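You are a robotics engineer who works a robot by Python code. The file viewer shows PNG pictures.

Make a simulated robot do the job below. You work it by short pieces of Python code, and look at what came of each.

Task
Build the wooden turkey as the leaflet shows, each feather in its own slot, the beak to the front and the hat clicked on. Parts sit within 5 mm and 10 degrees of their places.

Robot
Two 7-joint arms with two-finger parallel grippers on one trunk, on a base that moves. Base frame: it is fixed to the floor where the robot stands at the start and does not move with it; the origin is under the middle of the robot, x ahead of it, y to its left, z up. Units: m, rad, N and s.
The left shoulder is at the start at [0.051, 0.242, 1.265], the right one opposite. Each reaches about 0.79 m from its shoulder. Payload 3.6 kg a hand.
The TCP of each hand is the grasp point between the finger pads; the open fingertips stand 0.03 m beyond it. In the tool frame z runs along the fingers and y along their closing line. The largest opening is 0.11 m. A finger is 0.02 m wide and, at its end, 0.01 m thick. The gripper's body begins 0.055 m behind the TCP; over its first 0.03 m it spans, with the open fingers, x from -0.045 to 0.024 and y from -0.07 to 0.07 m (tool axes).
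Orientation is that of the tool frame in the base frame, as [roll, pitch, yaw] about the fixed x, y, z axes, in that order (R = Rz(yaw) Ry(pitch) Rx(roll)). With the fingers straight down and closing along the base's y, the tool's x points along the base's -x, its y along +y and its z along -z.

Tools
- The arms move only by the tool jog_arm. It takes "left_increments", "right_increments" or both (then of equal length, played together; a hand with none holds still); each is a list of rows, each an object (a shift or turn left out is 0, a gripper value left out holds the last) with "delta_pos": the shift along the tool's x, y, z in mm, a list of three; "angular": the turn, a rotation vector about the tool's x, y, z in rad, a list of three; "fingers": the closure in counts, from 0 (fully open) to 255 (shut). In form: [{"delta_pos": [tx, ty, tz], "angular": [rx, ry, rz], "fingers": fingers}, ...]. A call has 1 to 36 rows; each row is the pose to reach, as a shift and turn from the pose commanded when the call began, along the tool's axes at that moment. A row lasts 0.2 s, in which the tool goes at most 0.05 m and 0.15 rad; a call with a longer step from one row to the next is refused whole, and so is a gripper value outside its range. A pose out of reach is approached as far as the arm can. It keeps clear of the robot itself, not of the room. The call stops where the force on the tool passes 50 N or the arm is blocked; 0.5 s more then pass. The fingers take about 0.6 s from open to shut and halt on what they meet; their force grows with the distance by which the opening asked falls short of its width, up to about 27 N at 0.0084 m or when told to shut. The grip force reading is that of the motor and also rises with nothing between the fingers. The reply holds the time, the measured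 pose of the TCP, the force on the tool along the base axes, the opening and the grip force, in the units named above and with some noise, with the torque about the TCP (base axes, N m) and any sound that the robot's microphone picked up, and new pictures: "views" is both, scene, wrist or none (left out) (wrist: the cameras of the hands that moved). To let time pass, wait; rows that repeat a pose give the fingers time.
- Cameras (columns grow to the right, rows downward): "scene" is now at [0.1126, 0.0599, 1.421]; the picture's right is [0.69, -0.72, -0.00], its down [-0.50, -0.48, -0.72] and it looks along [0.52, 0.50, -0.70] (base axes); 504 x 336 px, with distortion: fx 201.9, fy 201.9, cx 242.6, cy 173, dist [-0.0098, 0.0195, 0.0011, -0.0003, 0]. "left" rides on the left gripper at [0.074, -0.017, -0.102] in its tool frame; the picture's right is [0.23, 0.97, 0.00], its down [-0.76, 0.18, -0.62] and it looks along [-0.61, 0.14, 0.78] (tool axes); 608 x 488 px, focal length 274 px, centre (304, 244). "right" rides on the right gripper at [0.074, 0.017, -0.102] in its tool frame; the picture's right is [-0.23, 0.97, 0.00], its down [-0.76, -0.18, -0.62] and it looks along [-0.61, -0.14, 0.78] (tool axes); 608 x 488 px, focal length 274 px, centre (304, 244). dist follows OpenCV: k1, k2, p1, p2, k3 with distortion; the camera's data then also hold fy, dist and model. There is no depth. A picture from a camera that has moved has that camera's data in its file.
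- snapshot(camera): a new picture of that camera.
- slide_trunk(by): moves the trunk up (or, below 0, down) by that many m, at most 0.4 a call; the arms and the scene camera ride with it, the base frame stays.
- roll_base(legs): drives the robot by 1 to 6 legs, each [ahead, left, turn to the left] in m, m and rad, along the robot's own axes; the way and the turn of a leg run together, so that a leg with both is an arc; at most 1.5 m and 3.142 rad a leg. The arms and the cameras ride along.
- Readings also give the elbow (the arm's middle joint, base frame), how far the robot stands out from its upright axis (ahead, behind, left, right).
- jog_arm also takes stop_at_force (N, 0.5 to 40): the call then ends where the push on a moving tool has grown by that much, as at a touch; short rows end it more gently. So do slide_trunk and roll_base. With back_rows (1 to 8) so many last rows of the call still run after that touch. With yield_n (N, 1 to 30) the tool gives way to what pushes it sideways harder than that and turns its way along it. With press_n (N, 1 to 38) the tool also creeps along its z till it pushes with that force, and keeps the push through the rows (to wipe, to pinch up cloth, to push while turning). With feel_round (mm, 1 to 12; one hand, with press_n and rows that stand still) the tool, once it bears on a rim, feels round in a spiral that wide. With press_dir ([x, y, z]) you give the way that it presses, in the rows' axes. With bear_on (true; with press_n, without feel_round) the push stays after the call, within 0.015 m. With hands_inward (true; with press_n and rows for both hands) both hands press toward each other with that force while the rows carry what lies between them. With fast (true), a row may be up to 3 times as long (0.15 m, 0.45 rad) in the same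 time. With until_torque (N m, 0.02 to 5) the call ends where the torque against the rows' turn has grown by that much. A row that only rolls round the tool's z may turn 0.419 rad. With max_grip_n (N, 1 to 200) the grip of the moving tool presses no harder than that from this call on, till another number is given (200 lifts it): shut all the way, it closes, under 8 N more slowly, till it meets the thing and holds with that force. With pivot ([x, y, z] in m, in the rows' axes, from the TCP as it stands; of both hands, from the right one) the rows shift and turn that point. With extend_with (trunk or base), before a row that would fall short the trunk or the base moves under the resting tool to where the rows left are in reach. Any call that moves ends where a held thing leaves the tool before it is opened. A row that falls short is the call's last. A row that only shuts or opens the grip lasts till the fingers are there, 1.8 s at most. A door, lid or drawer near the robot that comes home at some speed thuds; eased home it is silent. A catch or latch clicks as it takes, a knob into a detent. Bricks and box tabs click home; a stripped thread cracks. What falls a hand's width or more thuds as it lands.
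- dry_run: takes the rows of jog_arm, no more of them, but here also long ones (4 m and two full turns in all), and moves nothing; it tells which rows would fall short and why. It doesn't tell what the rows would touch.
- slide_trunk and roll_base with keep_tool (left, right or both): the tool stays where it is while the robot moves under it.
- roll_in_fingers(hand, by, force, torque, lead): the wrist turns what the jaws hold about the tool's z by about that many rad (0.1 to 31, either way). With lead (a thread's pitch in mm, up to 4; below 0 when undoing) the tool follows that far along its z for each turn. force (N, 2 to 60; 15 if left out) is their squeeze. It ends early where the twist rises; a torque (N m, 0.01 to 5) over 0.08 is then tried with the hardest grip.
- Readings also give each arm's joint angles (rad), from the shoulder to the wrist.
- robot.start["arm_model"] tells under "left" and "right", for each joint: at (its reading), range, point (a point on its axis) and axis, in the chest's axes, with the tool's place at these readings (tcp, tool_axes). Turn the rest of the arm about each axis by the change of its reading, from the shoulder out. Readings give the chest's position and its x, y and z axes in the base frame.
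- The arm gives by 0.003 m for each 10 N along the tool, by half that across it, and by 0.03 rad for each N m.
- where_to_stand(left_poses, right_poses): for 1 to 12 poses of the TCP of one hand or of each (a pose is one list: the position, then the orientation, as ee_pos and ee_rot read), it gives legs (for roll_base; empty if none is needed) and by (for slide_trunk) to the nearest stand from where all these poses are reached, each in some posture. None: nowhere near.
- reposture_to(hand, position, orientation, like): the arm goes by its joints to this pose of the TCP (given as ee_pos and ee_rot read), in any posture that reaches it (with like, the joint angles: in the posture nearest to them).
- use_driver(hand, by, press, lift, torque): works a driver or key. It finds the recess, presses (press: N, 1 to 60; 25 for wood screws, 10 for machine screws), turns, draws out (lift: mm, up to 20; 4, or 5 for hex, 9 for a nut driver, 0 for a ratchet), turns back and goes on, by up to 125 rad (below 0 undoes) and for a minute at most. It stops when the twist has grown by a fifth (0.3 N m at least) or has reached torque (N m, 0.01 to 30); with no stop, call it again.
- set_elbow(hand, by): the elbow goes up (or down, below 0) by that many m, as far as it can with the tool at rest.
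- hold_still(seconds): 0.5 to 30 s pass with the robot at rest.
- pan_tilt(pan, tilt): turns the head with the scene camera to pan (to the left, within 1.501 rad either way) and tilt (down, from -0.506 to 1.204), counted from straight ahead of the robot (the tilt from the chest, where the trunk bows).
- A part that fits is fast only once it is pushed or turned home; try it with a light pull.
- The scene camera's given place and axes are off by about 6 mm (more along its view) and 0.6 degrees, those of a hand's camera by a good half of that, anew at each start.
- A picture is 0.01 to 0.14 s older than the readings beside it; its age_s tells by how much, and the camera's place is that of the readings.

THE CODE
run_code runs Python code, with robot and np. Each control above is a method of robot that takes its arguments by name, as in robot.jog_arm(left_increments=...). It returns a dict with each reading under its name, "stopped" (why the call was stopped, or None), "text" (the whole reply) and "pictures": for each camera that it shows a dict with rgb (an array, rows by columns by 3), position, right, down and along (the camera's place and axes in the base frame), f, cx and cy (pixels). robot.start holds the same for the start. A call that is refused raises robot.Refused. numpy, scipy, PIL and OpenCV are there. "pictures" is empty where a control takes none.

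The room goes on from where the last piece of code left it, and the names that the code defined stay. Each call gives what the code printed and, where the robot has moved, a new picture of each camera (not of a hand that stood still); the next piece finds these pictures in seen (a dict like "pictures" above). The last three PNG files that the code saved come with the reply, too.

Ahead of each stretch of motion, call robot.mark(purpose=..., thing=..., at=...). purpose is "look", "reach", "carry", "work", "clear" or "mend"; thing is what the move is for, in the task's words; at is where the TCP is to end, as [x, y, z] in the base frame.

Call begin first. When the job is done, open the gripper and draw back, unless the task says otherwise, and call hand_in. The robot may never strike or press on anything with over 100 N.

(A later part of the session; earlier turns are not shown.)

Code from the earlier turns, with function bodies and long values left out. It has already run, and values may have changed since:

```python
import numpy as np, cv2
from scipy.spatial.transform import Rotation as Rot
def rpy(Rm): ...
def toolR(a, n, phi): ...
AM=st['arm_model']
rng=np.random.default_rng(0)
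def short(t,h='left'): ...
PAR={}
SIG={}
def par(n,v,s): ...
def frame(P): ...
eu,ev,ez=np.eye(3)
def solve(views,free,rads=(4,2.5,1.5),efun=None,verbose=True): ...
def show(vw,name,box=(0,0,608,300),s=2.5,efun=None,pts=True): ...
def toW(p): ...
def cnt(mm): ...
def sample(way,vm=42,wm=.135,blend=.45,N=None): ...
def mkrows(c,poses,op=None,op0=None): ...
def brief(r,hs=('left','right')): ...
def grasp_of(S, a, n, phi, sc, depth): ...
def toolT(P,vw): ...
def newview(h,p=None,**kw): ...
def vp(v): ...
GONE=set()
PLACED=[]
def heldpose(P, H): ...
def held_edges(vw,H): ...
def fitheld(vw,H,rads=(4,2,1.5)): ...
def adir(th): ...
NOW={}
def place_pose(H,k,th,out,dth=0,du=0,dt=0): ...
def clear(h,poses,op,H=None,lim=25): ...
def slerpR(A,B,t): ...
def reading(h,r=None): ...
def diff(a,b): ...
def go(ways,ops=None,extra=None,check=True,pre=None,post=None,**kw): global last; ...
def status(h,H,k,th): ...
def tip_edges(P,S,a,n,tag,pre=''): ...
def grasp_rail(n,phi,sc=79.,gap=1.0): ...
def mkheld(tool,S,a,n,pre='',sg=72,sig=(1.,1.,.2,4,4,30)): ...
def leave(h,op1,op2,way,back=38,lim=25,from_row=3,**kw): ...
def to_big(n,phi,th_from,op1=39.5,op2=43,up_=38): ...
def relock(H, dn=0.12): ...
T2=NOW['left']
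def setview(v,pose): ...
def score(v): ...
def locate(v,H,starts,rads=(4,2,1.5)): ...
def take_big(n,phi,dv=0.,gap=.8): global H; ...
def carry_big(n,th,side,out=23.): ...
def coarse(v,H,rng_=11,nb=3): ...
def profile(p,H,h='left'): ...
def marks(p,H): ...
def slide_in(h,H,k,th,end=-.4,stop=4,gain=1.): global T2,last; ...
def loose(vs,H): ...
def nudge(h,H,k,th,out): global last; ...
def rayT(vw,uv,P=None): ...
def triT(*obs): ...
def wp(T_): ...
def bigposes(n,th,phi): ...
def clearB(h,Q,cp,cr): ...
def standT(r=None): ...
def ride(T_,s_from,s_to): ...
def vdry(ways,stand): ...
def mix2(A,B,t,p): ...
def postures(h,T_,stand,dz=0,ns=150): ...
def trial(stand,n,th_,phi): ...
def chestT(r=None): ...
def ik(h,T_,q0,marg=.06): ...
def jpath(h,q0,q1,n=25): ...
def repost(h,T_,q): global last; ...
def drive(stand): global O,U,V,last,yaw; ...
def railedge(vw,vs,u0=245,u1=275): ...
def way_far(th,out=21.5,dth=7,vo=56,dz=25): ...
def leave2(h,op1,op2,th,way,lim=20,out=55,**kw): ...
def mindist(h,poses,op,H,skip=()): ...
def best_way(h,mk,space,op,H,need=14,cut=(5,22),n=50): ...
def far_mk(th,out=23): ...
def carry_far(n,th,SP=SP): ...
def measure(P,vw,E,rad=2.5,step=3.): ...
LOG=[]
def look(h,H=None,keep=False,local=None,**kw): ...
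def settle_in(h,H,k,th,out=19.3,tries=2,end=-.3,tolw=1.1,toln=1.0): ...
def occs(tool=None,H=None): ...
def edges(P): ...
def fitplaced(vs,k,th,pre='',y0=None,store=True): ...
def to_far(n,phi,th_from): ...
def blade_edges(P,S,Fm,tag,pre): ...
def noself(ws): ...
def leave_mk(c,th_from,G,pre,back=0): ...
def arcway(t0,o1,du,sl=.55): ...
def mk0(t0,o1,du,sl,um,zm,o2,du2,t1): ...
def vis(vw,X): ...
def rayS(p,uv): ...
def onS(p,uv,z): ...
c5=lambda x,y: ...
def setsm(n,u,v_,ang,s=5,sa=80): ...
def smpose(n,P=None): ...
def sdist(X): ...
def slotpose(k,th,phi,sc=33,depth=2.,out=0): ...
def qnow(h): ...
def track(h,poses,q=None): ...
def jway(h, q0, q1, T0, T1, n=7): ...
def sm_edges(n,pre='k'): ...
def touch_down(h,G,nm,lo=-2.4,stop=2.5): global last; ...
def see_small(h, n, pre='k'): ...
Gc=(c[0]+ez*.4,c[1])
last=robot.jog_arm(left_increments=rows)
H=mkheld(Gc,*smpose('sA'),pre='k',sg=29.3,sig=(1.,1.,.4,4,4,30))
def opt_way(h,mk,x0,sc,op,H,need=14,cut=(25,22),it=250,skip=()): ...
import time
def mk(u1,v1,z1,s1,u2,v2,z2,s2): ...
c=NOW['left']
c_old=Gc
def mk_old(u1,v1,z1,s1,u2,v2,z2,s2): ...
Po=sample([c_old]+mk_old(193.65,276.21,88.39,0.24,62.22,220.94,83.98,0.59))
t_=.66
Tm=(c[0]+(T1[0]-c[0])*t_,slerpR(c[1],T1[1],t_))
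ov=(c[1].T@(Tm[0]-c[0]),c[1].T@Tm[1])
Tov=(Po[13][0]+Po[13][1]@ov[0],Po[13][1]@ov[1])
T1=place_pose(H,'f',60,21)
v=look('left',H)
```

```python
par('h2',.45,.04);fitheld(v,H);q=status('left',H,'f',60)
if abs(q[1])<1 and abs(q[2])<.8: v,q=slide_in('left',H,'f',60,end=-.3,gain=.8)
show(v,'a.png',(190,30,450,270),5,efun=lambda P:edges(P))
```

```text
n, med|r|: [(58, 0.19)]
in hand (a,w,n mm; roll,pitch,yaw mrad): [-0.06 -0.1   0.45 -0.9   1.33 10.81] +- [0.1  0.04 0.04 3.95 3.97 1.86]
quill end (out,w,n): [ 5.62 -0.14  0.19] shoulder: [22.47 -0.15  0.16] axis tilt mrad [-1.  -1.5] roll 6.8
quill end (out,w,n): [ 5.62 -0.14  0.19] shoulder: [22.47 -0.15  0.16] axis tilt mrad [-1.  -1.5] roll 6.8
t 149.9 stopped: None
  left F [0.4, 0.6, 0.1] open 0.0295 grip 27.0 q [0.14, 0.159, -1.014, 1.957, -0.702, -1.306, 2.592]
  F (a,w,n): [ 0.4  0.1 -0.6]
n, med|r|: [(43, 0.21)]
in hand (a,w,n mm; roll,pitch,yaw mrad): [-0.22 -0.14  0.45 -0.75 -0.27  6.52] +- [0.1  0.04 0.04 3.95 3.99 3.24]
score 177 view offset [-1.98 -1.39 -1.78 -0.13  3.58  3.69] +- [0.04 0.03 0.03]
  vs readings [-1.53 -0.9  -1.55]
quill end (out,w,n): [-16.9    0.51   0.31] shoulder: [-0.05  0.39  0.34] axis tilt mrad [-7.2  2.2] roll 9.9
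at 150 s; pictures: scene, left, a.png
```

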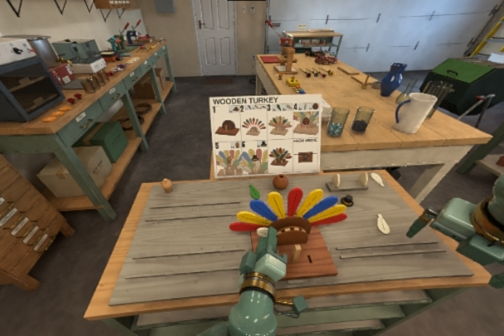

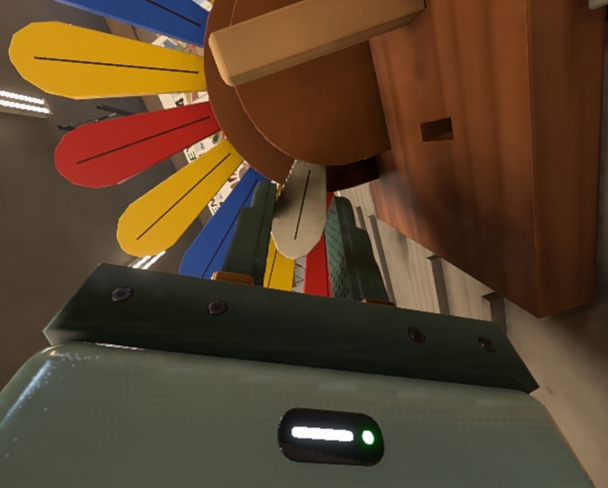

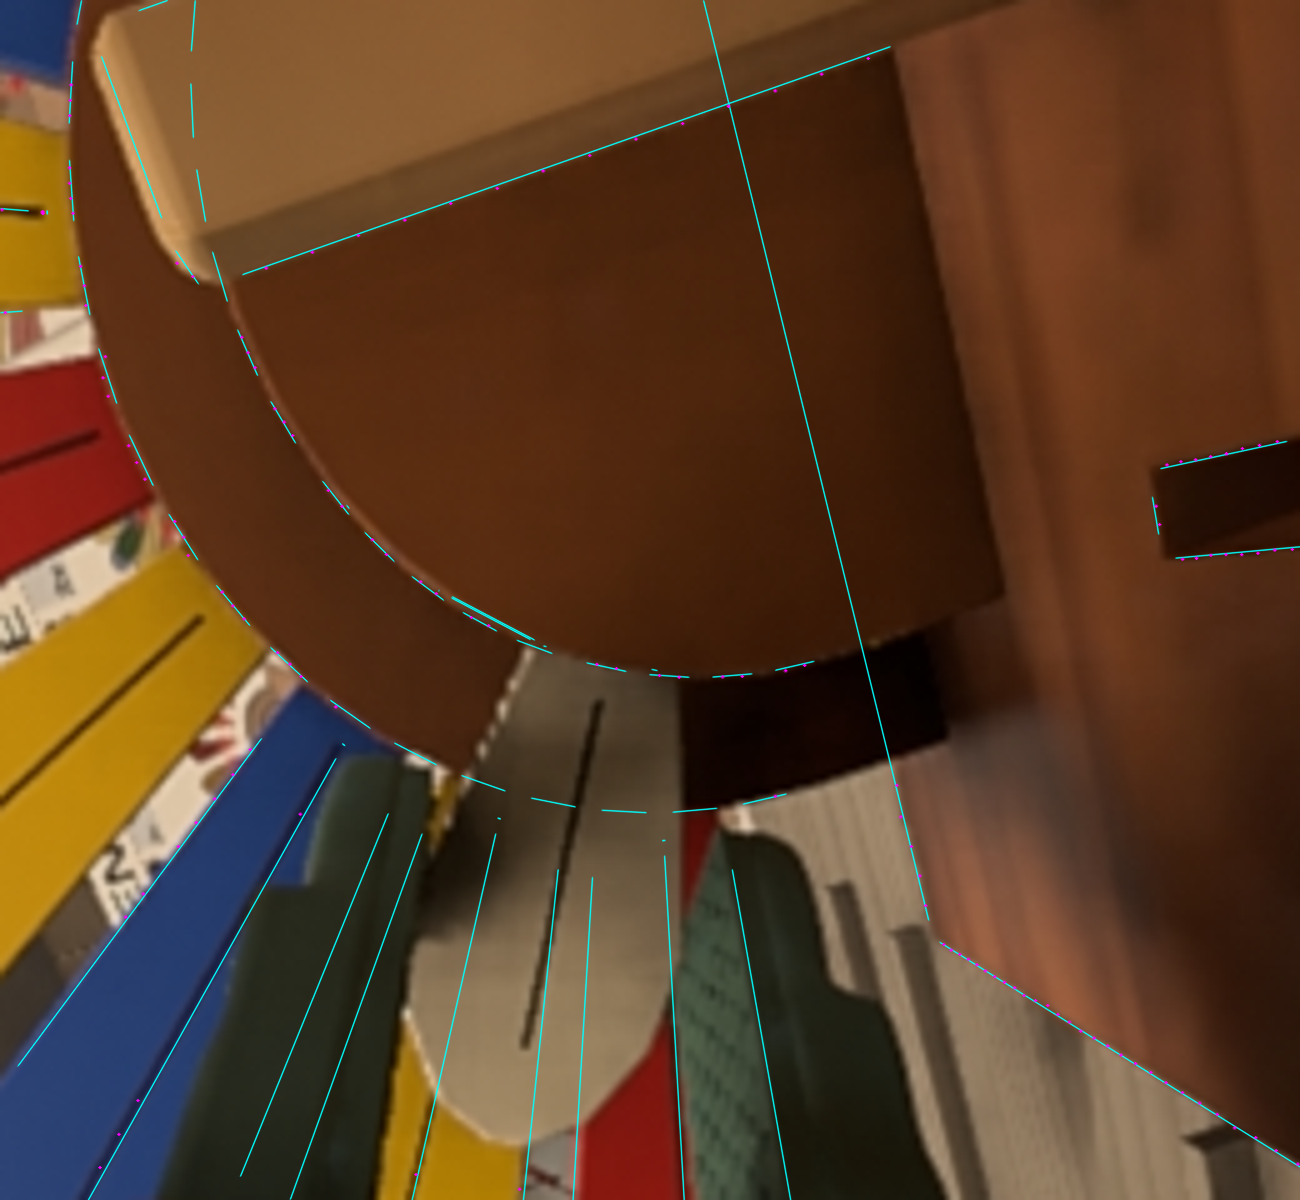

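```python
PLACED.append(('f',60,'k'));NOW['left']=T2;c=NOW['left']
GB=grasp_of(*smpose('sB'),21.5,32.5,2.5);preB=(GB[0]+ez*40,GB[1])
p2=(c[0]+adir(60)*42,c[1]);q2=track('left',[p2])[0][0]
Q,e,el=ik('left',preB,[1.26,-0.03,-1.29,0.71,1.21,-1.59,-1.38]);qB=Q[0];print(qB.round(2),e,el.round(0))
ps,els=jpath('left',q2,qB,21)
for (p_,R_),e_ in list(zip(ps,els))[::2]: print(p_.round(0),R_[:,2].round(2),R_[:,0].round(2),e_.round(0))
clear('left',ps,44)
print(sum(Rot.from_matrix(a[1].T@b[1]).magnitude() for a,b in zip(ps,ps[1:])))
```

```text
[ 1.3   0.01 -1.26  0.82  1.27 -1.72 -1.31] [0.] [[ 54. 284. 255.]]
[ 62. 106.  80.] [ 0.93 -0.31 -0.19] [-0.37 -0.8  -0.47] [-187.  438.   49.]
[82. 81. 47.] [ 0.89 -0.33 -0.3 ] [-0.44 -0.5  -0.75] [-154.  420.   52.]
[103.  61.  19.] [ 0.85 -0.32 -0.41] [-0.47 -0.1  -0.88] [-123.  403.   60.]
[126.  48.  -3.] [ 0.8  -0.3  -0.52] [-0.43  0.32 -0.85] [-92. 385.  72.]
[151.  40. -19.] [ 0.75 -0.25 -0.61] [-0.31  0.68 -0.66] [-63. 368.  88.]
[176.  38. -28.] [ 0.7  -0.19 -0.69] [-0.14  0.91 -0.39] [-36. 352. 108.]
[201.  39. -28.] [ 0.64 -0.12 -0.76] [ 0.09  0.99 -0.08] [-11. 336. 132.]
[226.  44. -20.] [ 0.57 -0.05 -0.82] [0.33 0.93 0.18] [ 10. 322. 159.]
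[249.  51.  -3.] [ 0.5   0.01 -0.86] [0.57 0.75 0.34] [ 29. 308. 189.]
[270.  58.  23.] [ 0.43  0.06 -0.9 ] [0.77 0.49 0.4 ] [ 43. 296. 221.]
[288.  64.  56.] [ 0.36  0.08 -0.93] [0.91 0.21 0.37] [ 54. 284. 255.]
clear: finger-mat -42.0@12, cam-mat -29.7@7, body-mat -25.4@10, finger-base -8.0@5, body-base -7.9@9, cam-base -7.1@8, body-arcf -6.5@9, body-arcb -6.5@9, finger-arcb -6.5@3, finger-arcf -6.5@6, wrist-arcb -6.3@12, wrist-arcf -4.9@12, body-post -4.1@8, cam-railsL -2.8@9, finger-f+60 -2.5@2, wrist-b+36 -2.5@12, wrist-f+60 -2.5@13, body-b+72 -2.4@9, finger-b+72 -2.3@7, body-b+54 -2.3@8, cam-b+72 -2.2@13, wrist-b+72 -2.2@12, body-f+60 -1.9@7, wrist-b+54 -1.8@12, body-b+36 -1.4@8, wrist-b+18 -1.3@16, wrist-b+0 -1.2@16, finger-sB -0.5@18, wrist-base 0.9@8, finger-b+54 4.5@2, finger-b+36 7.6@2, body-b+18 8.0@9, body-railsL 12.8@3, cam-b+54 12.9@13, wrist-post 14.1@8, wrist-b-18 15.8@13, wrist-mat 16.9@8, body-b+0 20.7@10, wrist-railsL 21.7@6 / 21
3.911595870637738
at 150 s; pictures: none, as the robot has not moved
```

```python
def bez(pts,t):
    P_=[np.array(p,float) for p in pts]
    while len(P_)>1: P_=[a+(b-a)*t for a,b in zip(P_,P_[1:])]
    return P_[0]
def swing(R0,R1,turn,ts,tt):
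    # fingers' axis goes the short way (share ts), the roll about it the way given by turn (share tt)
    z0,z1=R0[:,2],R1[:,2];ax=np.cross(z0,z1);an=np.arctan2(np.linalg.norm(ax),z0@z1);ax/=np.linalg.norm(ax)+1e-12
    Ra=Rot.from_rotvec(ax*an).as_matrix()@R0;M=Ra.T@R1;ro=np.arctan2(M[1,0],M[0,0])
    if turn and np.sign(ro)!=turn: ro+=2*np.pi*turn
    return Rot.from_rotvec(ax*an*ts).as_matrix()@R0@Rot.from_rotvec([0,0,ro*tt]).as_matrix(),ro
def curve(T0,T1_,ctrl,turn=0,gs=1.,gt=1.,n=9):
    return [(bez([T0[0]]+ctrl+[T1_[0]],t),swing(T0[1],T1_[1],turn,t**gs if gs>=1 else 1-(1-t)**(1/gs),t**gt if gt>=1 else 1-(1-t)**(1/gt))[0]) for t in np.linspace(0,1,n)]
print(swing(p2[1],preB[1],0,1,1)[1],[swing(p2[1],R_,0,1,1)[1] for p_,R_ in ps[1:4]])
turn=int(np.sign(swing(p2[1],ps[2][1],0,1,1)[1]));print(turn,swing(p2[1],preB[1],turn,1,1)[1])
def mk(u1,v1,z1,u2,v2,z2,gs,gt): return curve(p2,preB,[[u1,v1,z1],[u2,v2,z2]],turn,abs(gs),abs(gt))
def opt_way(h,mk,x0,sc,op,H,need=14,cut=(25,22),it=50,skip=(),**kw):
    c=NOW[h]
    def ev_(x):
        w=mk(*x);P_=sample([c]+w,vm=16,wm=.1)
        keep=[p for p in P_ if np.linalg.norm(p[0]-c[0])>cut[0] and np.linalg.norm(p[0]-w[-1][0])>cut[1]]
        m=mindist(h,keep,op,H,skip);L=sum(np.linalg.norm(a[0]-b[0]) for a,b in zip([c]+P_,P_));return max(0,need-m)*30+L,m,L,w
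    x=np.array(x0,float);best=ev_(x);hist=[(best,x)];s=1.
    for i in range(it):
        y=x+rng.normal(size=len(x))*np.array(sc)*s*(rng.random(len(x))<.5);r=ev_(y)
        if r[0]<best[0]: best,x=r,y;hist.append((r,y))
        if i%15==14: s*=.8
    for r,y in hist[::-1][:6]:
        P_=sample([c]+r[3],**kw)
        if len(P_)>36: P_=[P_[int(i)] for i in np.linspace(0,len(P_)-1,36).round()]
        t=robot.dry_run(**{h+'_increments':mkrows(c,P_)})['text']
        if 'every row' in t and r[1]>need-4: print('path clear %.1f length %.0f'%r[1:3],np.round(y,2).tolist());return r[3]
        print('  no: %.1f'%r[1],np.round(y,2).tolist(),short(t,h))
    print('no path')
w=opt_way('left',mk,[60,260,220,270,190,240,.7,1.2],[20,20,20,20,20,20,.1,.15],44,None,need=18,cut=(40,30),it=60,wm=.147)
if w: P_=sample([c]+w,wm=.147);print(len(P_));clear('left',sample([c]+w,vm=10,wm=.05),44)
if w:
    for (q,e,el),T_ in list(zip(track('left',P_),P_))[::3]: print(q.round(2),round(e,4),el.round(0),T_[0].round(0))
```

```text
-2.4737542237944705 [np.float64(0.20391428408687695), np.float64(0.40937658255110093), np.float64(0.6159198179008988)]
1 3.8094310833851157
  no: 18.9 [47.33, 239.25, 184.71, 245.89, 81.34, 232.0, 0.48, 1.52] row 26, 27, 28, 29, 30, 31 (row 26: the arm would meet the robot's body; short by 0.007 m and 3.473 rad; another posture
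  no: 19.3 [47.33, 233.32, 184.53, 245.89, 100.33, 239.54, 0.51, 1.52] row 25, 26, 27, 28, 29, 30 (row 25: the arm would meet the robot's body; short by 0.007 m and 3.508 rad; another posture
  no: 19.5 [47.33, 241.32, 183.86, 245.89, 100.33, 239.31, 0.54, 1.52] row 25, 26, 27, 28, 29, 30 (row 25: the arm would meet the robot's body; short by 0.008 m and 3.508 rad; another posture
  no: 18.6 [47.33, 241.32, 183.86, 245.89, 100.33, 239.31, 0.63, 1.52] row 25, 26, 27, 28, 29, 30 (row 25: the arm would meet the robot's body; short by 0.007 m and 3.368 rad; another posture
  no: 20.8 [47.33, 254.93, 183.86, 257.28, 123.98, 249.41, 0.7, 1.34] row 25, 26, 27, 28, 29, 30 (row 25: the arm would meet the robot's body; short by 0.008 m and 3.368 rad; another posture
  no: 20.9 [47.33, 257.08, 183.86, 257.28, 123.98, 247.77, 0.7, 1.34] row 25, 26, 27, 28, 29, 30 (row 25: the arm would meet the robot's body; short by 0.008 m and 3.368 rad; another posture
no path
at 150 s; pictures: scene
```

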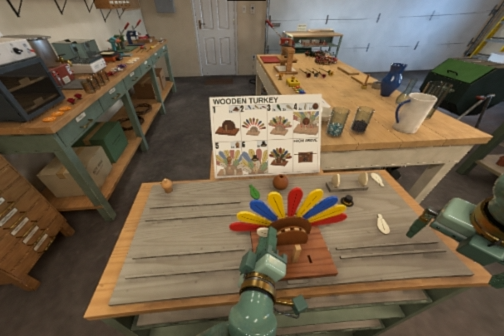

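```python
def mkrows(c,poses,op=None,op0=None):
    rows=[];pr=np.zeros(3)
    for i,(p,Rm) in enumerate(poses):
        r=Rot.from_matrix(c[1].T@Rm).as_rotvec();n_=np.linalg.norm(r)
        if n_>1.5:
            r2=r*(1-2*np.pi/n_)
            if np.linalg.norm(r2-pr)<np.linalg.norm(r-pr): r=r2
        pr=r;d={'delta_pos':[float(t) for t in c[1].T@(p-c[0])],'angular':[float(t) for t in r]}
        if op is not None and i>=(op0 or 0): d['fingers']=int(round(cnt(op)))
        rows.append(d)
    return rows
for x in([47.33,257.08,183.86,257.28,123.98,247.77,0.7,1.34],[47.33,239.25,184.71,245.89,81.34,232.0,0.48,1.52],[60,260,200,260,130,250,.6,1.]):
    w=mk(*x);P_=sample([c]+w,wm=.147);rows=mkrows(c,P_);A_=np.array([r['angular'] for r in rows]);print(len(P_),np.linalg.norm(np.diff(A_,axis=0),axis=1).max().round(3),robot.dry_run(left_increments=rows)['text'][:260])
    print(mindist('left',sample([c]+w,vm=10,wm=.05)[5:-3],44,None))
for (q,e,el),T_ in list(zip(track('left',P_),P_))[::3]: print(q.round(2),round(e,4),el.round(0),T_[0].round(0))
```

```text
30 0.182 every row is in reach
21.10672080561241
31 0.18 every row is in reach
18.850161382579735
30 0.181 every row is in reach
19.723445303405924
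[ 0.12  0.21 -1.    2.03 -0.67 -1.31  2.57] 0.0 [-186.  422.   47.] [62. 88. 69.]
[ 0.14  0.29 -0.91  2.31 -0.26 -1.59  2.07] 0.0 [-169.  446.   53.] [ 68. 139. 110.]
[ 0.24  0.25 -0.79  2.43  0.15 -1.95  1.65] 0.0 [-142.  428.   56.] [ 82. 164. 140.]
[ 0.37  0.15 -0.64  2.41  0.53 -2.32  1.31] 0.0 [-110.  389.   64.] [106. 175. 163.]
[ 0.5   0.04 -0.51  2.29  0.84 -2.63  1.03] 0.0 [-81. 346.  81.] [135. 175. 178.]
[ 0.61 -0.08 -0.4   2.1   0.98 -2.8   0.66] 0.0006 [-61. 306. 102.] [168. 165. 184.]
[ 0.74 -0.11 -0.37  1.86  1.02 -2.8   0.27] 0.0001 [-35. 289. 127.] [203. 147. 179.]
[ 0.91  0.01 -0.53  1.59  1.15 -2.63 -0.06] 0.0 [ 10. 311. 163.] [235. 124. 160.]
[ 1.06  0.06 -0.73  1.3   1.13 -2.31 -0.57] 0.0 [ 36. 313. 199.] [263.  98. 127.]
[ 1.15  0.   -0.9   0.98  1.06 -1.97 -1.14] 0.0 [ 41. 291. 222.] [282.  73.  77.]
at 150 s; pictures: scene
```

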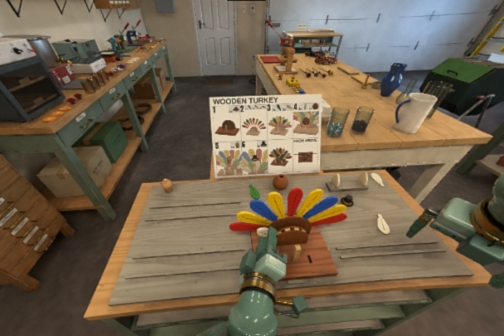

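```python
rg=np.array(AM['left']['range'])
def margin(h,P_,q=None):
    tr_=track(h,P_,q);Q=np.array([t[0] for t in tr_]);return np.minimum(Q-rg[:,0],rg[:,1]-Q).min(0).round(2),max(t[1] for t in tr_),Q
for x in([60,260,200,260,130,250,1.,1.],[60,260,200,260,130,250,1.4,1.],[70,270,180,260,160,220,1.,1.2],[70,300,140,260,220,170,1.,1.2],[70,300,140,260,220,170,1.4,1.5],[80,300,140,270,200,170,1.4,1.]):
    w=mk(*x);P_=sample([c]+w,wm=.14);rows=mkrows(c,P_);m,e,Q=margin('left',P_[::2])
    print(x,len(P_),robot.dry_run(left_increments=rows)['text'][:60],'clear %.1f'%mindist('left',sample([c]+w,vm=12,wm=.06)[4:-3],44,None),'j4 max',Q[:,3].max().round(2),'j6 min',Q[:,5].min().round(2))
```

```text
[60, 260, 200, 260, 130, 250, 1.0, 1.0] 31 every row is in reach clear 17.9 j4 max 2.45 j6 min -2.44
[60, 260, 200, 260, 130, 250, 1.4, 1.0] 31 every row is in reach clear 13.9 j4 max 2.44 j6 min -2.21
[70, 270, 180, 260, 160, 220, 1.0, 1.2] 31 every row is in reach clear 14.9 j4 max 2.43 j6 min -2.31
[70, 300, 140, 260, 220, 170, 1.0, 1.2] 31 every row is in reach clear 15.3 j4 max 2.43 j6 min -2.09
[70, 300, 140, 260, 220, 170, 1.4, 1.5] 31 every row is in reach clear 17.2 j4 max 2.42 j6 min -1.94
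[80, 300, 140, 270, 200, 170, 1.4, 1.0] 31 every row is in reach clear 12.7 j4 max 2.4 j6 min -1.89
at 150 s; pictures: scene
```

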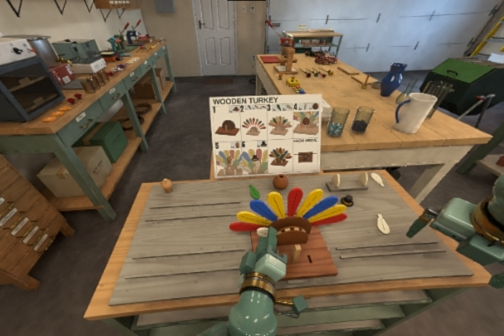

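```python
best=None
for x in([70,200,230,250,110,260,1.,1.],[65,220,225,250,120,260,1.1,1.],[70,180,240,250,100,265,1.1,1.1],[60,260,200,260,130,250,1.,1.]):
    w=mk(*x);P_=sample([c]+w,wm=.14);rows=mkrows(c,P_);m,e,Q=margin('left',P_[::2]);t=robot.dry_run(left_increments=rows)['text'];cl=mindist('left',sample([c]+w,vm=12,wm=.06)[4:-3],46,None)
    print(x,len(P_),t[:60],'clear %.1f'%cl,'j4 max',Q[:,3].max().round(2),'j6 min',Q[:,5].min().round(2))
    if 'every row' in t and cl>16 and (best is None or Q[:,3].max()<best[0]) and Q[:,5].min()>-2.62: best=(Q[:,3].max(),x,w)
w=best[2];print(best[:2])
robot.mark(purpose='clear',thing='small cream feather',at=toW(p2[0]))
last=robot.jog_arm(left_increments=[{'fingers':int(cnt(41))}]);brief(last,['left'])
robot.mark(purpose='reach',thing='small green feather',at=toW(GB[0]))
try: go({'left':w},{'left':(48,6)},wm=.14)
except robot.Refused as e:
    print('refused',e);go({'left':w},{'left':(48,6)},wm=.118)
vB=newview('left',skip=set(GONE));LOG.append(vB);NOW['left']=toolT(PAR,vB)
show(vB,'a.png',(0,0,608,300),2.5,efun=sm_edges('sB'))
```

```text
[70, 200, 230, 250, 110, 260, 1.0, 1.0] 31 every row is in reach clear 11.1 j4 max 2.39 j6 min -2.51
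[65, 220, 225, 250, 120, 260, 1.1, 1.0] 31 every row is in reach clear 18.3 j4 max 2.42 j6 min -2.45
[70, 180, 240, 250, 100, 265, 1.1, 1.1] 31 every row is in reach clear 8.8 j4 max 2.37 j6 min -2.47
[60, 260, 200, 260, 130, 250, 1.0, 1.0] 31 every row is in reach clear 17.9 j4 max 2.45 j6 min -2.44
(np.float64(2.419034279069394), [65, 220, 225, 250, 120, 260, 1.1, 1.0])
t 150.4 stopped: None
  left F [-0.1, -0.7, 0.4] open 0.0419 grip 0.1 q [0.141, 0.159, -1.016, 1.95, -0.71, -1.3, 2.599]
t 157.1 stopped: None
  left F [-1.3, -1.0, 0.3] open 0.0479 grip 0.0 q [1.234, -0.007, -1.098, 0.848, 1.143, -1.801, -1.325]
  reading-target [-0.35  0.31  1.95  4.3  -8.   -3.8 ]
at 157 s; pictures: scene, left, a.png
```

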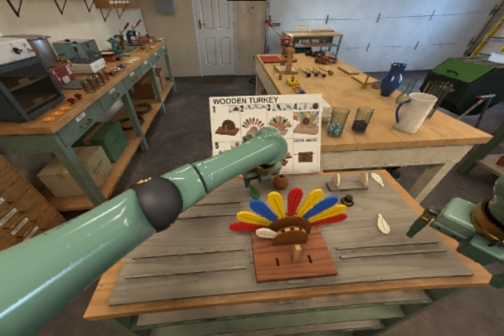

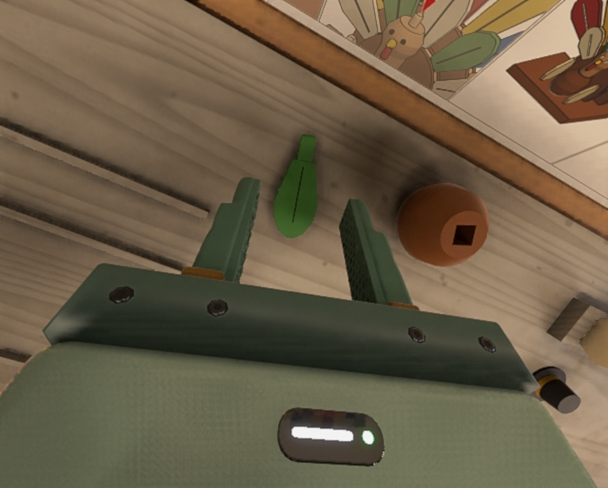

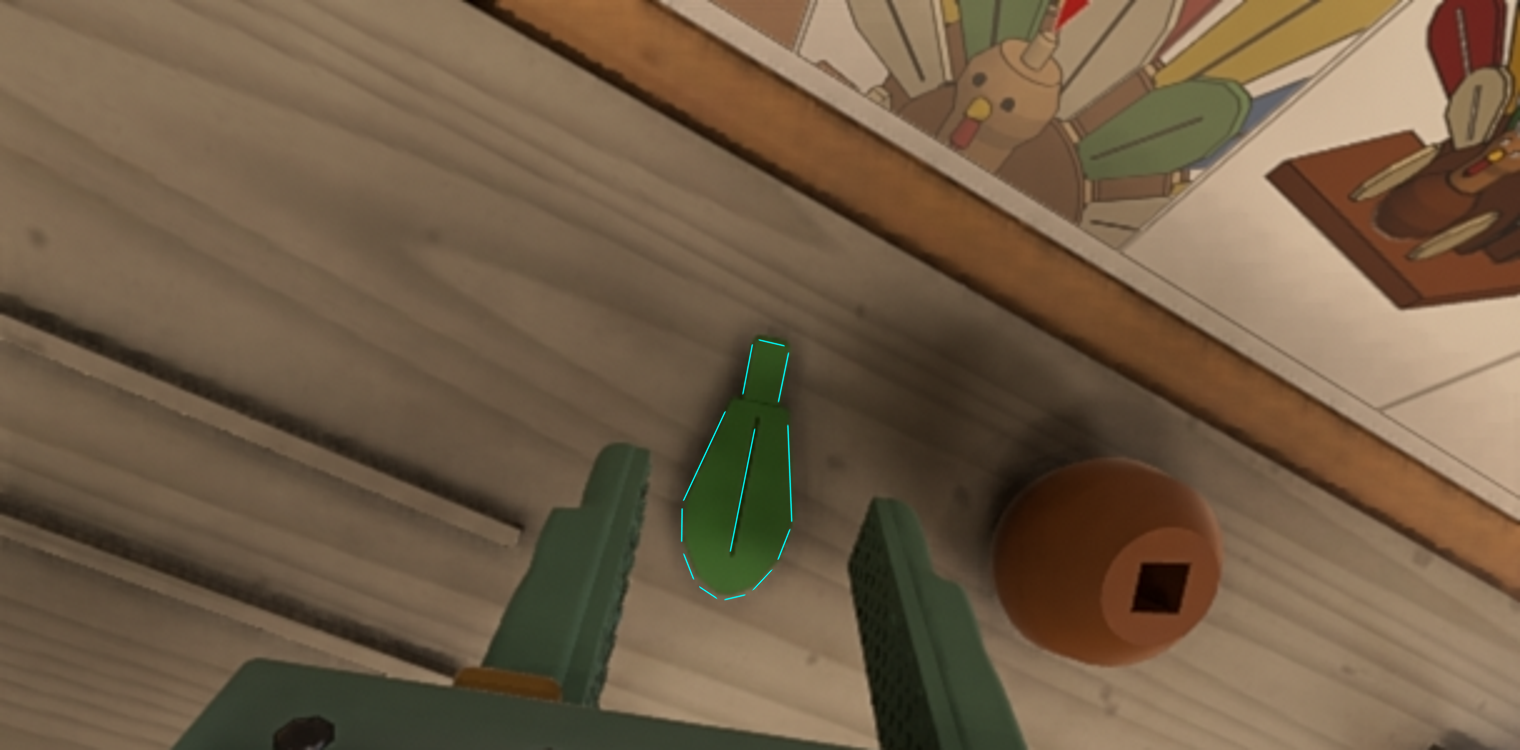

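```python
def fit_small(vw,n,rads=(5,2.5,1.5,1.5)):
    # the feather's place in the plane, and the camera's height over it
    vw['tags']=None;vw['occ']=[];k=vp(vw)[2];SIG[k]=(PAR[k],1.5)
    for j in 'uva': SIG[n+j]=(PAR[n+j],8 if j!='a' else 100)
    sd=solve([vw],[n+'u',n+'v',n+'a',k],rads=rads,efun=sm_edges(n));print({j:(round(PAR[j],2),round(float(sd[j]),2)) for j in sd});NOW[vw['h']]=toolT(PAR,vw)
fit_small(vB,'sB');print('vs reading',diff(NOW['left'],reading('left')))
GB=grasp_of(*smpose('sB'),21.5,32.5,2.5);clear('left',sample([NOW['left'],(GB[0]+ez*12,GB[1]),GB],vm=5),48)
robot.mark(purpose='reach',thing='small green feather',at=toW(GB[0]))
touch_down('left',GB,'sB',lo=-1.9)
v,T_=see_small('left','sB');show(v,'a.png',(200,60,560,300),4,efun=sm_edges('sB'));vB2=v
```

```text
n, med|r|: [(68, 0.15)]
{'sBu': (322.6, 0.09), 'sBv': (71.84, 0.07), 'sBa': (-2909.53, 2.18), 'V67_2': (-0.0, 0.38)}
vs reading [ 1.29 -0.47  0.92 -2.78 -0.25 -0.8 ]
clear: finger-mat 0.0@9, finger-sB 8.3@8 / 10
t 161.1 stopped: stopped in row 14 (left hand): the force on the tool changed by as much as was asked; the commanded pose now lies on the row's line, as far along as the tool got
  left F [-0.4, 0.4, -1.0] open 0.0479 grip 0.3 q [1.201, -0.052, -1.129, 0.707, 1.068, -1.635, -1.401]
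reading-G [-0.19 -0.1   0.65 -4.88 -1.94  3.15]
n, med|r|: [(73, 0.19)]
deep corner (s,w,above mat) [32.46  0.58 -0.17] +- [0.08 0.08 0.22] vs reading [ 0.3  -0.3  -0.82 -0.13 -0.14  0.55]
at 161 s; pictures: scene, left, a.png
```

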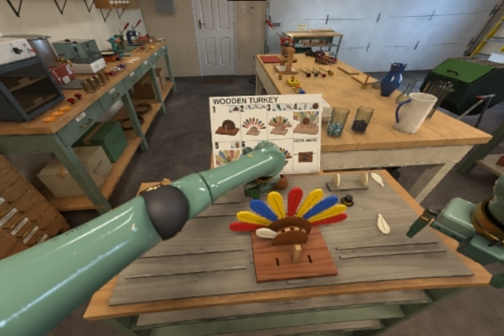

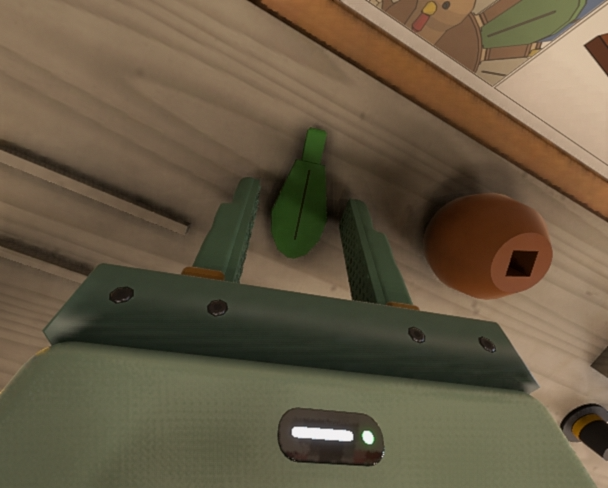

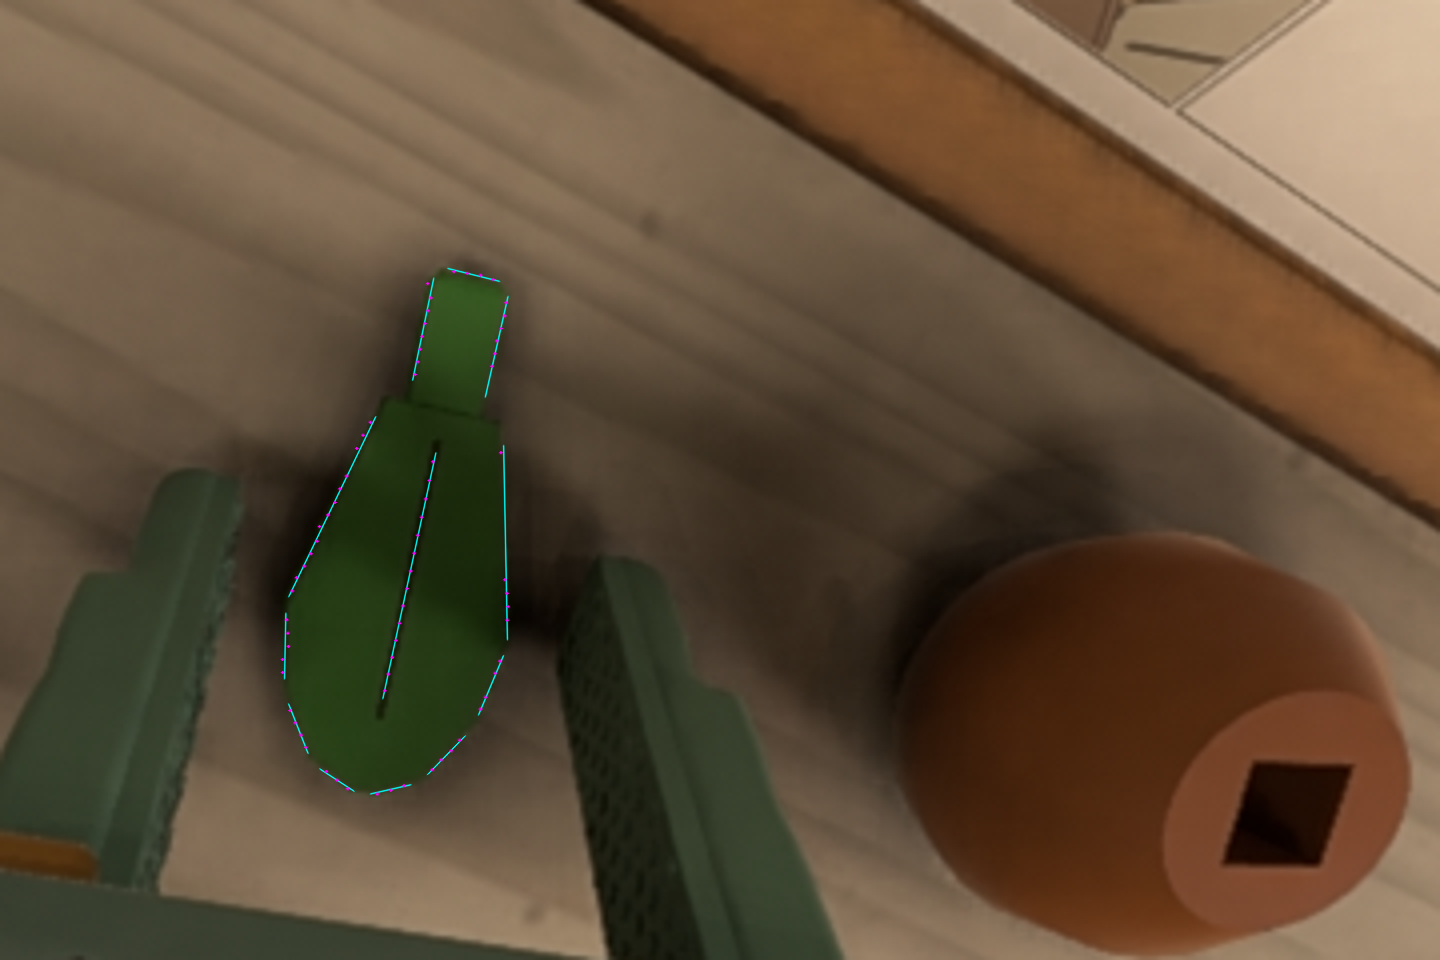

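```python
NOW['left']=T_
last=robot.jog_arm(left_increments=[{'fingers':255}]);brief(last,['left'])
H=mkheld(T_,*smpose('sB'),pre='k',sg=29.3,sig=(1.,1.,.1,4,4,30));par('h2',.15,.1);GONE.add('sB')
v=newview('left',skip=set(GONE));setview(v,T_);fitheld(v,H);LOG.append(v);par('h2',PAR['h2'],.04)
Sx,Fx=heldpose(PAR,H);print('phi',np.degrees(np.arctan2(-Fx[2,0],-Fx[2,2])),'corner',((np.array([-10,0,30])-Sx)@Fx).round(2))
c=NOW['left'];T1=place_pose(H,'f',30,26);up1=(c[0]+ez*45,c[1]);T0_=place_pose(H,'f',30,45)
print(swing(up1[1],T1[1],0,1,1)[1])
for turn in(-1,1):
    def mk(u1,v1,z1,u2,v2,z2,gs,gt): return curve(up1,T0_,[[u1,v1,z1],[u2,v2,z2]],turn,abs(gs),abs(gt))+[T1]
    for x in([260,110,300,20,130,330,1.,.8],[230,280,160,0,290,190,1.,.8],[240,200,260,10,200,280,1.,.8]):
        w=mk(*x);P_=sample([c]+w,wm=.14);m,e,Q=margin('left',P_[::2]+P_[-1:]);t=robot.dry_run(left_increments=mkrows(c,P_[:36]))['text'];cl=mindist('left',sample([c]+w,vm=12,wm=.06)[4:-3],32,H)
        print(turn,x,len(P_),t[:90],'clear %.1f'%cl,'j4 max',Q[:,3].max().round(2),'j6 min',Q[:,5].min().round(2),Q[-1].round(2),round(e,3))
```

```text
t 161.7 stopped: None
  left F [-0.1, -0.3, 0.5] open 0.0302 grip 26.9 q [1.201, -0.054, -1.129, 0.703, 1.068, -1.632, -1.405]
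n, med|r|: [(54, 0.15)]
in hand (a,w,n mm; roll,pitch,yaw mrad): [-0.24 -0.1   0.17 -0.27 -0.72 -4.89] +- [0.07 0.05 0.09 3.95 3.96 1.8 ]
phi 21.59299103397465 corner [32.69  0.69 -2.84]
2.908734449150501
-1 [260, 110, 300, 20, 130, 330, 1.0, 0.8] 28 left hand would fall short: row 23, 24, 25, 26, 27, 28 (row 23: joint 7 at its end (1 is a clear 21.6 j4 max 2.28 j6 min -2.8 [ 0.86  0.17 -1.55  2.02  0.43 -2.42  2.94] 0.215
-1 [230, 280, 160, 0, 290, 190, 1.0, 0.8] 28 left hand would fall short: row 20, 21, 22, 24, 25, 26, 27, 28 (row 20: joint 4 at its end clear 10.8 j4 max 2.45 j6 min -2.57 [ 0.45  0.09 -1.19  2.02 -0.17 -1.97  2.3 ] 0.034
-1 [240, 200, 260, 10, 200, 280, 1.0, 0.8] 28 left hand would fall short: row 25, 26, 27, 28 (row 25: the arm would meet the robot's bod clear 18.7 j4 max 2.42 j6 min -2.8 [ 0.86  0.17 -1.55  2.02  0.43 -2.42  2.94] 0.235
1 [260, 110, 300, 20, 130, 330, 1.0, 0.8] 25 left hand would fall short: row 23, 24, 25 (row 23: the arm would meet the robot's body; s clear 20.2 j4 max 2.27 j6 min -2.8 [ 1.47  0.02 -2.07  2.02  1.3  -2.68 -2.42] 0.0
1 [230, 280, 160, 0, 290, 190, 1.0, 0.8] 25 left hand would fall short: row 17, 18, 19, 21, 22, 23, 24, 25 (row 17: joint 4 at its end clear 13.9 j4 max 2.45 j6 min -2.8 [ 1.5   0.   -2.1   2.02  1.32 -2.66 -2.4 ] 0.029
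1 [240, 200, 260, 10, 200, 280, 1.0, 0.8] 25 left hand would fall short: row 22, 23, 24, 25 (row 22: the arm would meet the robot's bod clear 20.2 j4 max 2.41 j6 min -2.8 [ 1.48  0.01 -2.08  2.02  1.31 -2.67 -2.41] 0.0
at 162 s; pictures: scene, left
```

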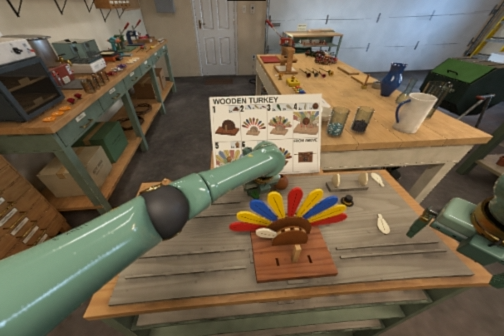

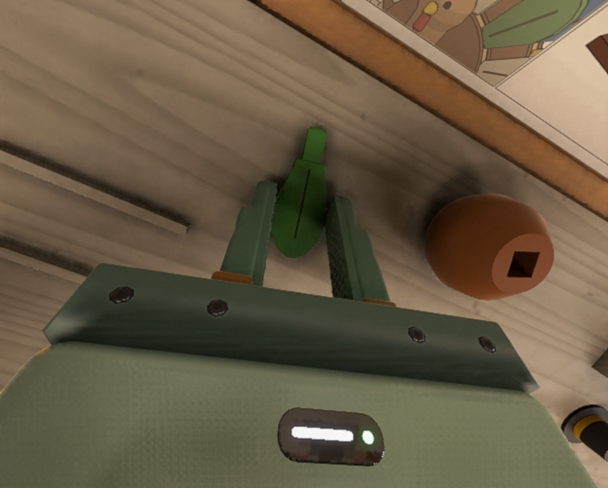

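```python
t0=time.time();res_=[]
def mk(u1,v1,z1,u2,v2,z2,gs,gt,o): return curve(up1,place_pose(H,'f',30,o),[[u1,v1,z1],[u2,v2,z2]],-1,abs(gs),abs(gt))+[T1]
for i in range(110):
    x=[rng.uniform(220,330),rng.uniform(120,300),rng.uniform(120,300),rng.uniform(20,110),rng.uniform(120,300),rng.uniform(170,300),np.exp(rng.uniform(-1.1,.2)),np.exp(rng.uniform(-.7,.5)),rng.uniform(40,75)]
    w=mk(*x);P_=sample([c]+w,wm=.14);cl=mindist('left',sample([c]+w,vm=22,wm=.12)[3:-2],32,H)
    if cl<12: continue
    m,e,Q=margin('left',P_[::2]+P_[-1:]);t=robot.dry_run(left_increments=mkrows(c,P_[:36]))['text'];res_.append((x,cl,t,Q,e))
    print(np.round(x,1).tolist(),len(P_),t[27:100] if 'every' not in t else t,'cl %.0f'%cl,Q[:,3].max().round(2),Q[:,5].min().round(2),Q[-1,[0,6]].round(2),round(e,3))
    if time.time()-t0>50: break
```

```text
[282.2, 223.7, 255.9, 23.1, 150.1, 232.1, 0.4, 0.7, 73.9] 29  row 26, 27, 28, 29 (row 26: the arm would meet the robot's body; short b cl 14 2.38 -2.19 [0.24 2.02] 0.0
[232.0, 252.7, 262.7, 77.7, 286.1, 286.3, 0.4, 0.9, 48.7] 29  row 19, 20, 21, 22, 26, 27, 28, 29 (row 19: joint 4 at its end (1 is at  cl 13 2.45 -2.24 [0.23 2.  ] 0.039
[224.0, 195.0, 201.9, 53.0, 222.7, 292.0, 0.9, 1.3, 48.3] 28  row 24, 25, 26, 27, 28 (row 24: the arm would meet the robot's body; sho cl 19 2.42 -2.8 [0.86 2.94] 0.065
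[318.1, 200.6, 219.7, 44.8, 263.7, 205.4, 0.6, 1.0, 69.2] 29  row 25, 26, 27, 28, 29 (row 25: the arm would meet the robot's body; sho cl 13 2.45 -2.28 [0.27 2.06] 0.0
[246.6, 284.5, 292.3, 24.3, 241.4, 225.2, 1.0, 1.3, 42.0] 29  row 23, 24, 25, 26, 27, 28, 29 (row 23: joint 6, 7 at its end (1 is at t cl 12 2.45 -2.8 [0.86 2.94] 0.074
[284.2, 208.0, 192.2, 42.4, 250.4, 204.1, 1.2, 0.7, 69.7] 29  row 27, 28, 29 (row 27: the arm would meet the robot's body; short by 0. cl 16 2.42 -2.72 [0.55 2.45] 0.0
[294.9, 203.1, 140.1, 32.6, 178.1, 254.9, 1.2, 1.2, 69.6] 29  row 26, 27, 28, 29 (row 26: the arm would meet the robot's body; short b cl 21 2.35 -2.8 [0.54 2.43] 0.001
[238.4, 199.9, 289.8, 47.6, 167.2, 229.7, 0.4, 1.1, 65.3] 29  row 24, 25, 26, 27, 28, 29 (row 24: the arm would meet the robot's body; cl 13 2.39 -2.4 [0.28 2.07] 0.0
[302.7, 247.3, 296.6, 59.9, 242.8, 284.7, 0.5, 1.6, 69.5] 30  row 25, 26, 27, 28, 29, 30 (row 25: the arm would meet the robot's body; cl 15 2.45 -2.47 [0.3 2.1] 0.015
[290.3, 127.7, 245.0, 23.0, 280.7, 258.4, 0.7, 0.7, 45.0] 29  row 26, 27, 28, 29 (row 26: the arm would meet the robot's body; short b cl 18 2.45 -2.53 [0.38 2.2 ] 0.007
[246.4, 290.0, 206.5, 36.7, 226.0, 244.3, 0.7, 0.5, 64.9] 30  row 27, 28, 29, 30 (row 27: the arm would meet the robot's body; short b cl 21 2.45 -2.53 [0.43 2.29] 0.015
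[295.2, 245.6, 207.3, 21.5, 205.6, 275.7, 0.6, 0.8, 58.2] 28  row 24, 25, 26, 27, 28 (row 24: the arm would meet the robot's body; sho cl 21 2.45 -2.44 [0.34 2.16] 0.0
[231.2, 226.6, 250.8, 24.3, 162.9, 194.7, 0.8, 0.6, 61.5] 29  row 26, 27, 28, 29 (row 26: the arm would meet the robot's body; short b cl 15 2.37 -2.67 [0.49 2.36] 0.0
[310.2, 173.9, 298.0, 37.1, 166.5, 215.6, 0.8, 1.1, 73.5] 29  row 25, 26, 27, 28, 29 (row 25: the arm would meet the robot's body; sho cl 14 2.35 -2.64 [0.44 2.29] 0.0
[222.7, 265.0, 284.2, 71.3, 188.8, 200.0, 1.1, 1.3, 67.0] 29  row 25, 26, 27, 28 (row 25: the arm would meet the robot's body; short b cl 12 2.38 -2.8 [0.86 2.94] 0.027
[254.8, 229.9, 288.0, 69.4, 299.9, 299.2, 0.4, 1.3, 41.4] 29  row 16, 17, 18, 19, 20, 24, 25, 26, 27, 28, 29 (row 16: joint 4 at its e cl 13 2.45 -2.32 [0.23 2.  ] 0.041
[315.8, 260.6, 129.7, 52.7, 209.3, 258.7, 0.5, 0.7, 59.8] 29  row 26, 27, 28, 29 (row 26: the arm would meet the robot's body; short b cl 13 2.41 -2.02 [0.18 1.94] 0.0
[282.0, 188.7, 211.2, 48.2, 276.0, 289.1, 1.0, 1.3, 73.8] 29  row 25, 26, 27, 28, 29 (row 25: the arm would meet the robot's body; sho cl 21 2.45 -2.8 [0.86 2.94] 0.101
[234.7, 142.6, 185.0, 25.7, 298.1, 256.7, 1.0, 1.4, 53.0] 28  row 23, 24, 25, 26, 27, 28 (row 23: the arm would meet the robot's body; cl 20 2.45 -2.8 [0.86 2.94] 0.081
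[277.6, 252.1, 131.1, 37.0, 139.3, 274.5, 1.2, 1.3, 55.0] 28  row 25, 26, 27 (row 25: the arm would meet the robot's body; short by 0. cl 16 2.32 -2.8 [0.49 2.36] 0.002
[245.0, 288.5, 121.5, 22.8, 290.1, 272.5, 0.5, 1.2, 66.2] 29  row 15, 16, 17, 18, 19, 20, 21, 22, 23, 24, 25, 26, 27, 28, 29 (row 15:  cl 21 2.45 -2.27 [0.24 2.02] 0.057
[263.3, 262.3, 266.2, 34.5, 167.7, 276.0, 0.8, 0.7, 50.9] 28  row 25, 26, 27, 28 (row 25: the arm would meet the robot's body; short b cl 18 2.39 -2.8 [0.86 2.94] 0.082
at 162 s; pictures: scene
```

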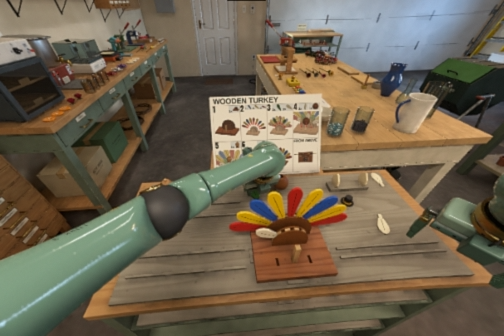

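```python
print(res_[0][2]);print(res_[13][2])
def wpose(T_):
    o,F=frame(PAR);return toW(T_[0])+[float(t) for t in rpy(F@T_[1])]
for o in(60,45,26,15,0): print(o,robot.where_to_stand(left_poses=[wpose(place_pose(H,'f',30,o))])['text'])
x=res_[0][0];w=mk(*x)
s0=standT()
for du in(0,-15,-30,-45):
    for r_ in(res_[0],res_[6],res_[13]):
        w=mk(*r_[0]);w2=[(p_+eu*(-du)*min(1,i/4),R_) for i,(p_,R_) in enumerate(w)];P_=sample([c]+w2,wm=.14);print(du,robot.dry_run(left_increments=mkrows(c,P_))['text'][:130])
```

```text
left hand would fall short: row 26, 27, 28, 29 (row 26: the arm would meet the robot's body; short by 0.023 m and 0.157 rad; another posture of the arm reaches the last pose; with extend_with the robot looks for a place from which the rows are in reach)
left hand would fall short: row 25, 26, 27, 28, 29 (row 25: the arm would meet the robot's body; short by 0.011 m and 0.14 rad; another posture of the arm reaches the last pose; with extend_with the robot looks for a place from which the rows are in reach)
60 legs: []
by: 0.1
45 legs: []
by: 0.0
26 legs: []
by: 0.0
15 legs: []
by: 0.0
0 legs: []
by: 0.0
0 left hand would fall short: row 26, 27, 28, 29 (row 26: the arm would meet the robot's body; short by 0.023 m and 0.157 rad; anoth
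0 left hand would fall short: row 26, 27, 28, 29 (row 26: the arm would meet the robot's body; short by 0.015 m and 0.157 rad; anoth
0 left hand would fall short: row 25, 26, 27, 28, 29 (row 25: the arm would meet the robot's body; short by 0.011 m and 0.14 rad; an
-15 every row is in reach
-15 every row is in reach
-15 every row is in reach
-30 every row is in reach
-30 every row is in reach
-30 every row is in reach
-45 every row is in reach
-45 every row is in reach
-45 every row is in reach
at 162 s; pictures: scene
```

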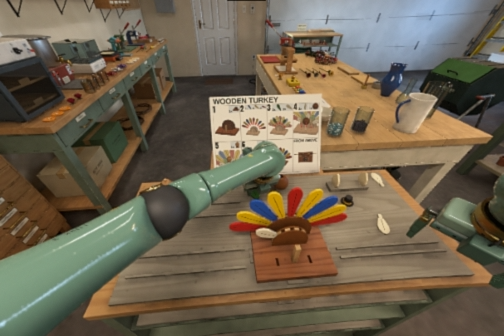

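```python
up1=(c[0]+ez*70,c[1]);hd=np.radians(s0[2]);sh_=-35*np.array([np.cos(hd),np.sin(hd),0])
clear('left',[up1,(up1[0]+sh_,up1[1])],32,H,lim=40)
print(robot.where_to_stand(left_poses=[wpose(((np.array([338,367,35.])-sh_),toolR(np.array([-.7,-.7,0]),ez,0.)))])['text'])
robot.mark(purpose='carry',thing='small green feather',at=toW(place_pose(H,'f',30,0)[0]))
go({'left':[up1]})
last=robot.roll_base(legs=[[-.035,0,0]]);brief(last);print(standT())
for h in('left','right'): NOW[h]=reading(h)
c=NOW['left'];print(c[0].round(1))
```

```text
clear: cam-leaflet 26.4@0 / 2
legs: [[0.0, 0.0, -0.262]]
by: -0.3
t 162.9 stopped: None
  left F [0.6, 0.2, -0.3] open 0.0302 grip 27.4 q [1.255, -0.003, -1.045, 0.888, 1.183, -1.897, -1.285]
  reading-target [-0.6   0.1  -0.18  0.56  2.3  -1.18]
t 164.3 stopped: None
  left F [-0.3, 0.4, -0.8] open 0.0302 grip 27.1 q [1.255, -0.003, -1.045, 0.888, 1.183, -1.899, -1.285]
  right F [-0.1, 0.7, -0.8] open 0.1102 grip 0.0 q [1.504, 1.196, -1.47, 2.171, 1.868, -1.93, -0.887]
(np.float64(-370.9975517037902), np.float64(186.75929511513846), np.float64(-16.715227001886085))
[254.   72.1  82.4]
at 164 s; pictures: scene, right, left
```

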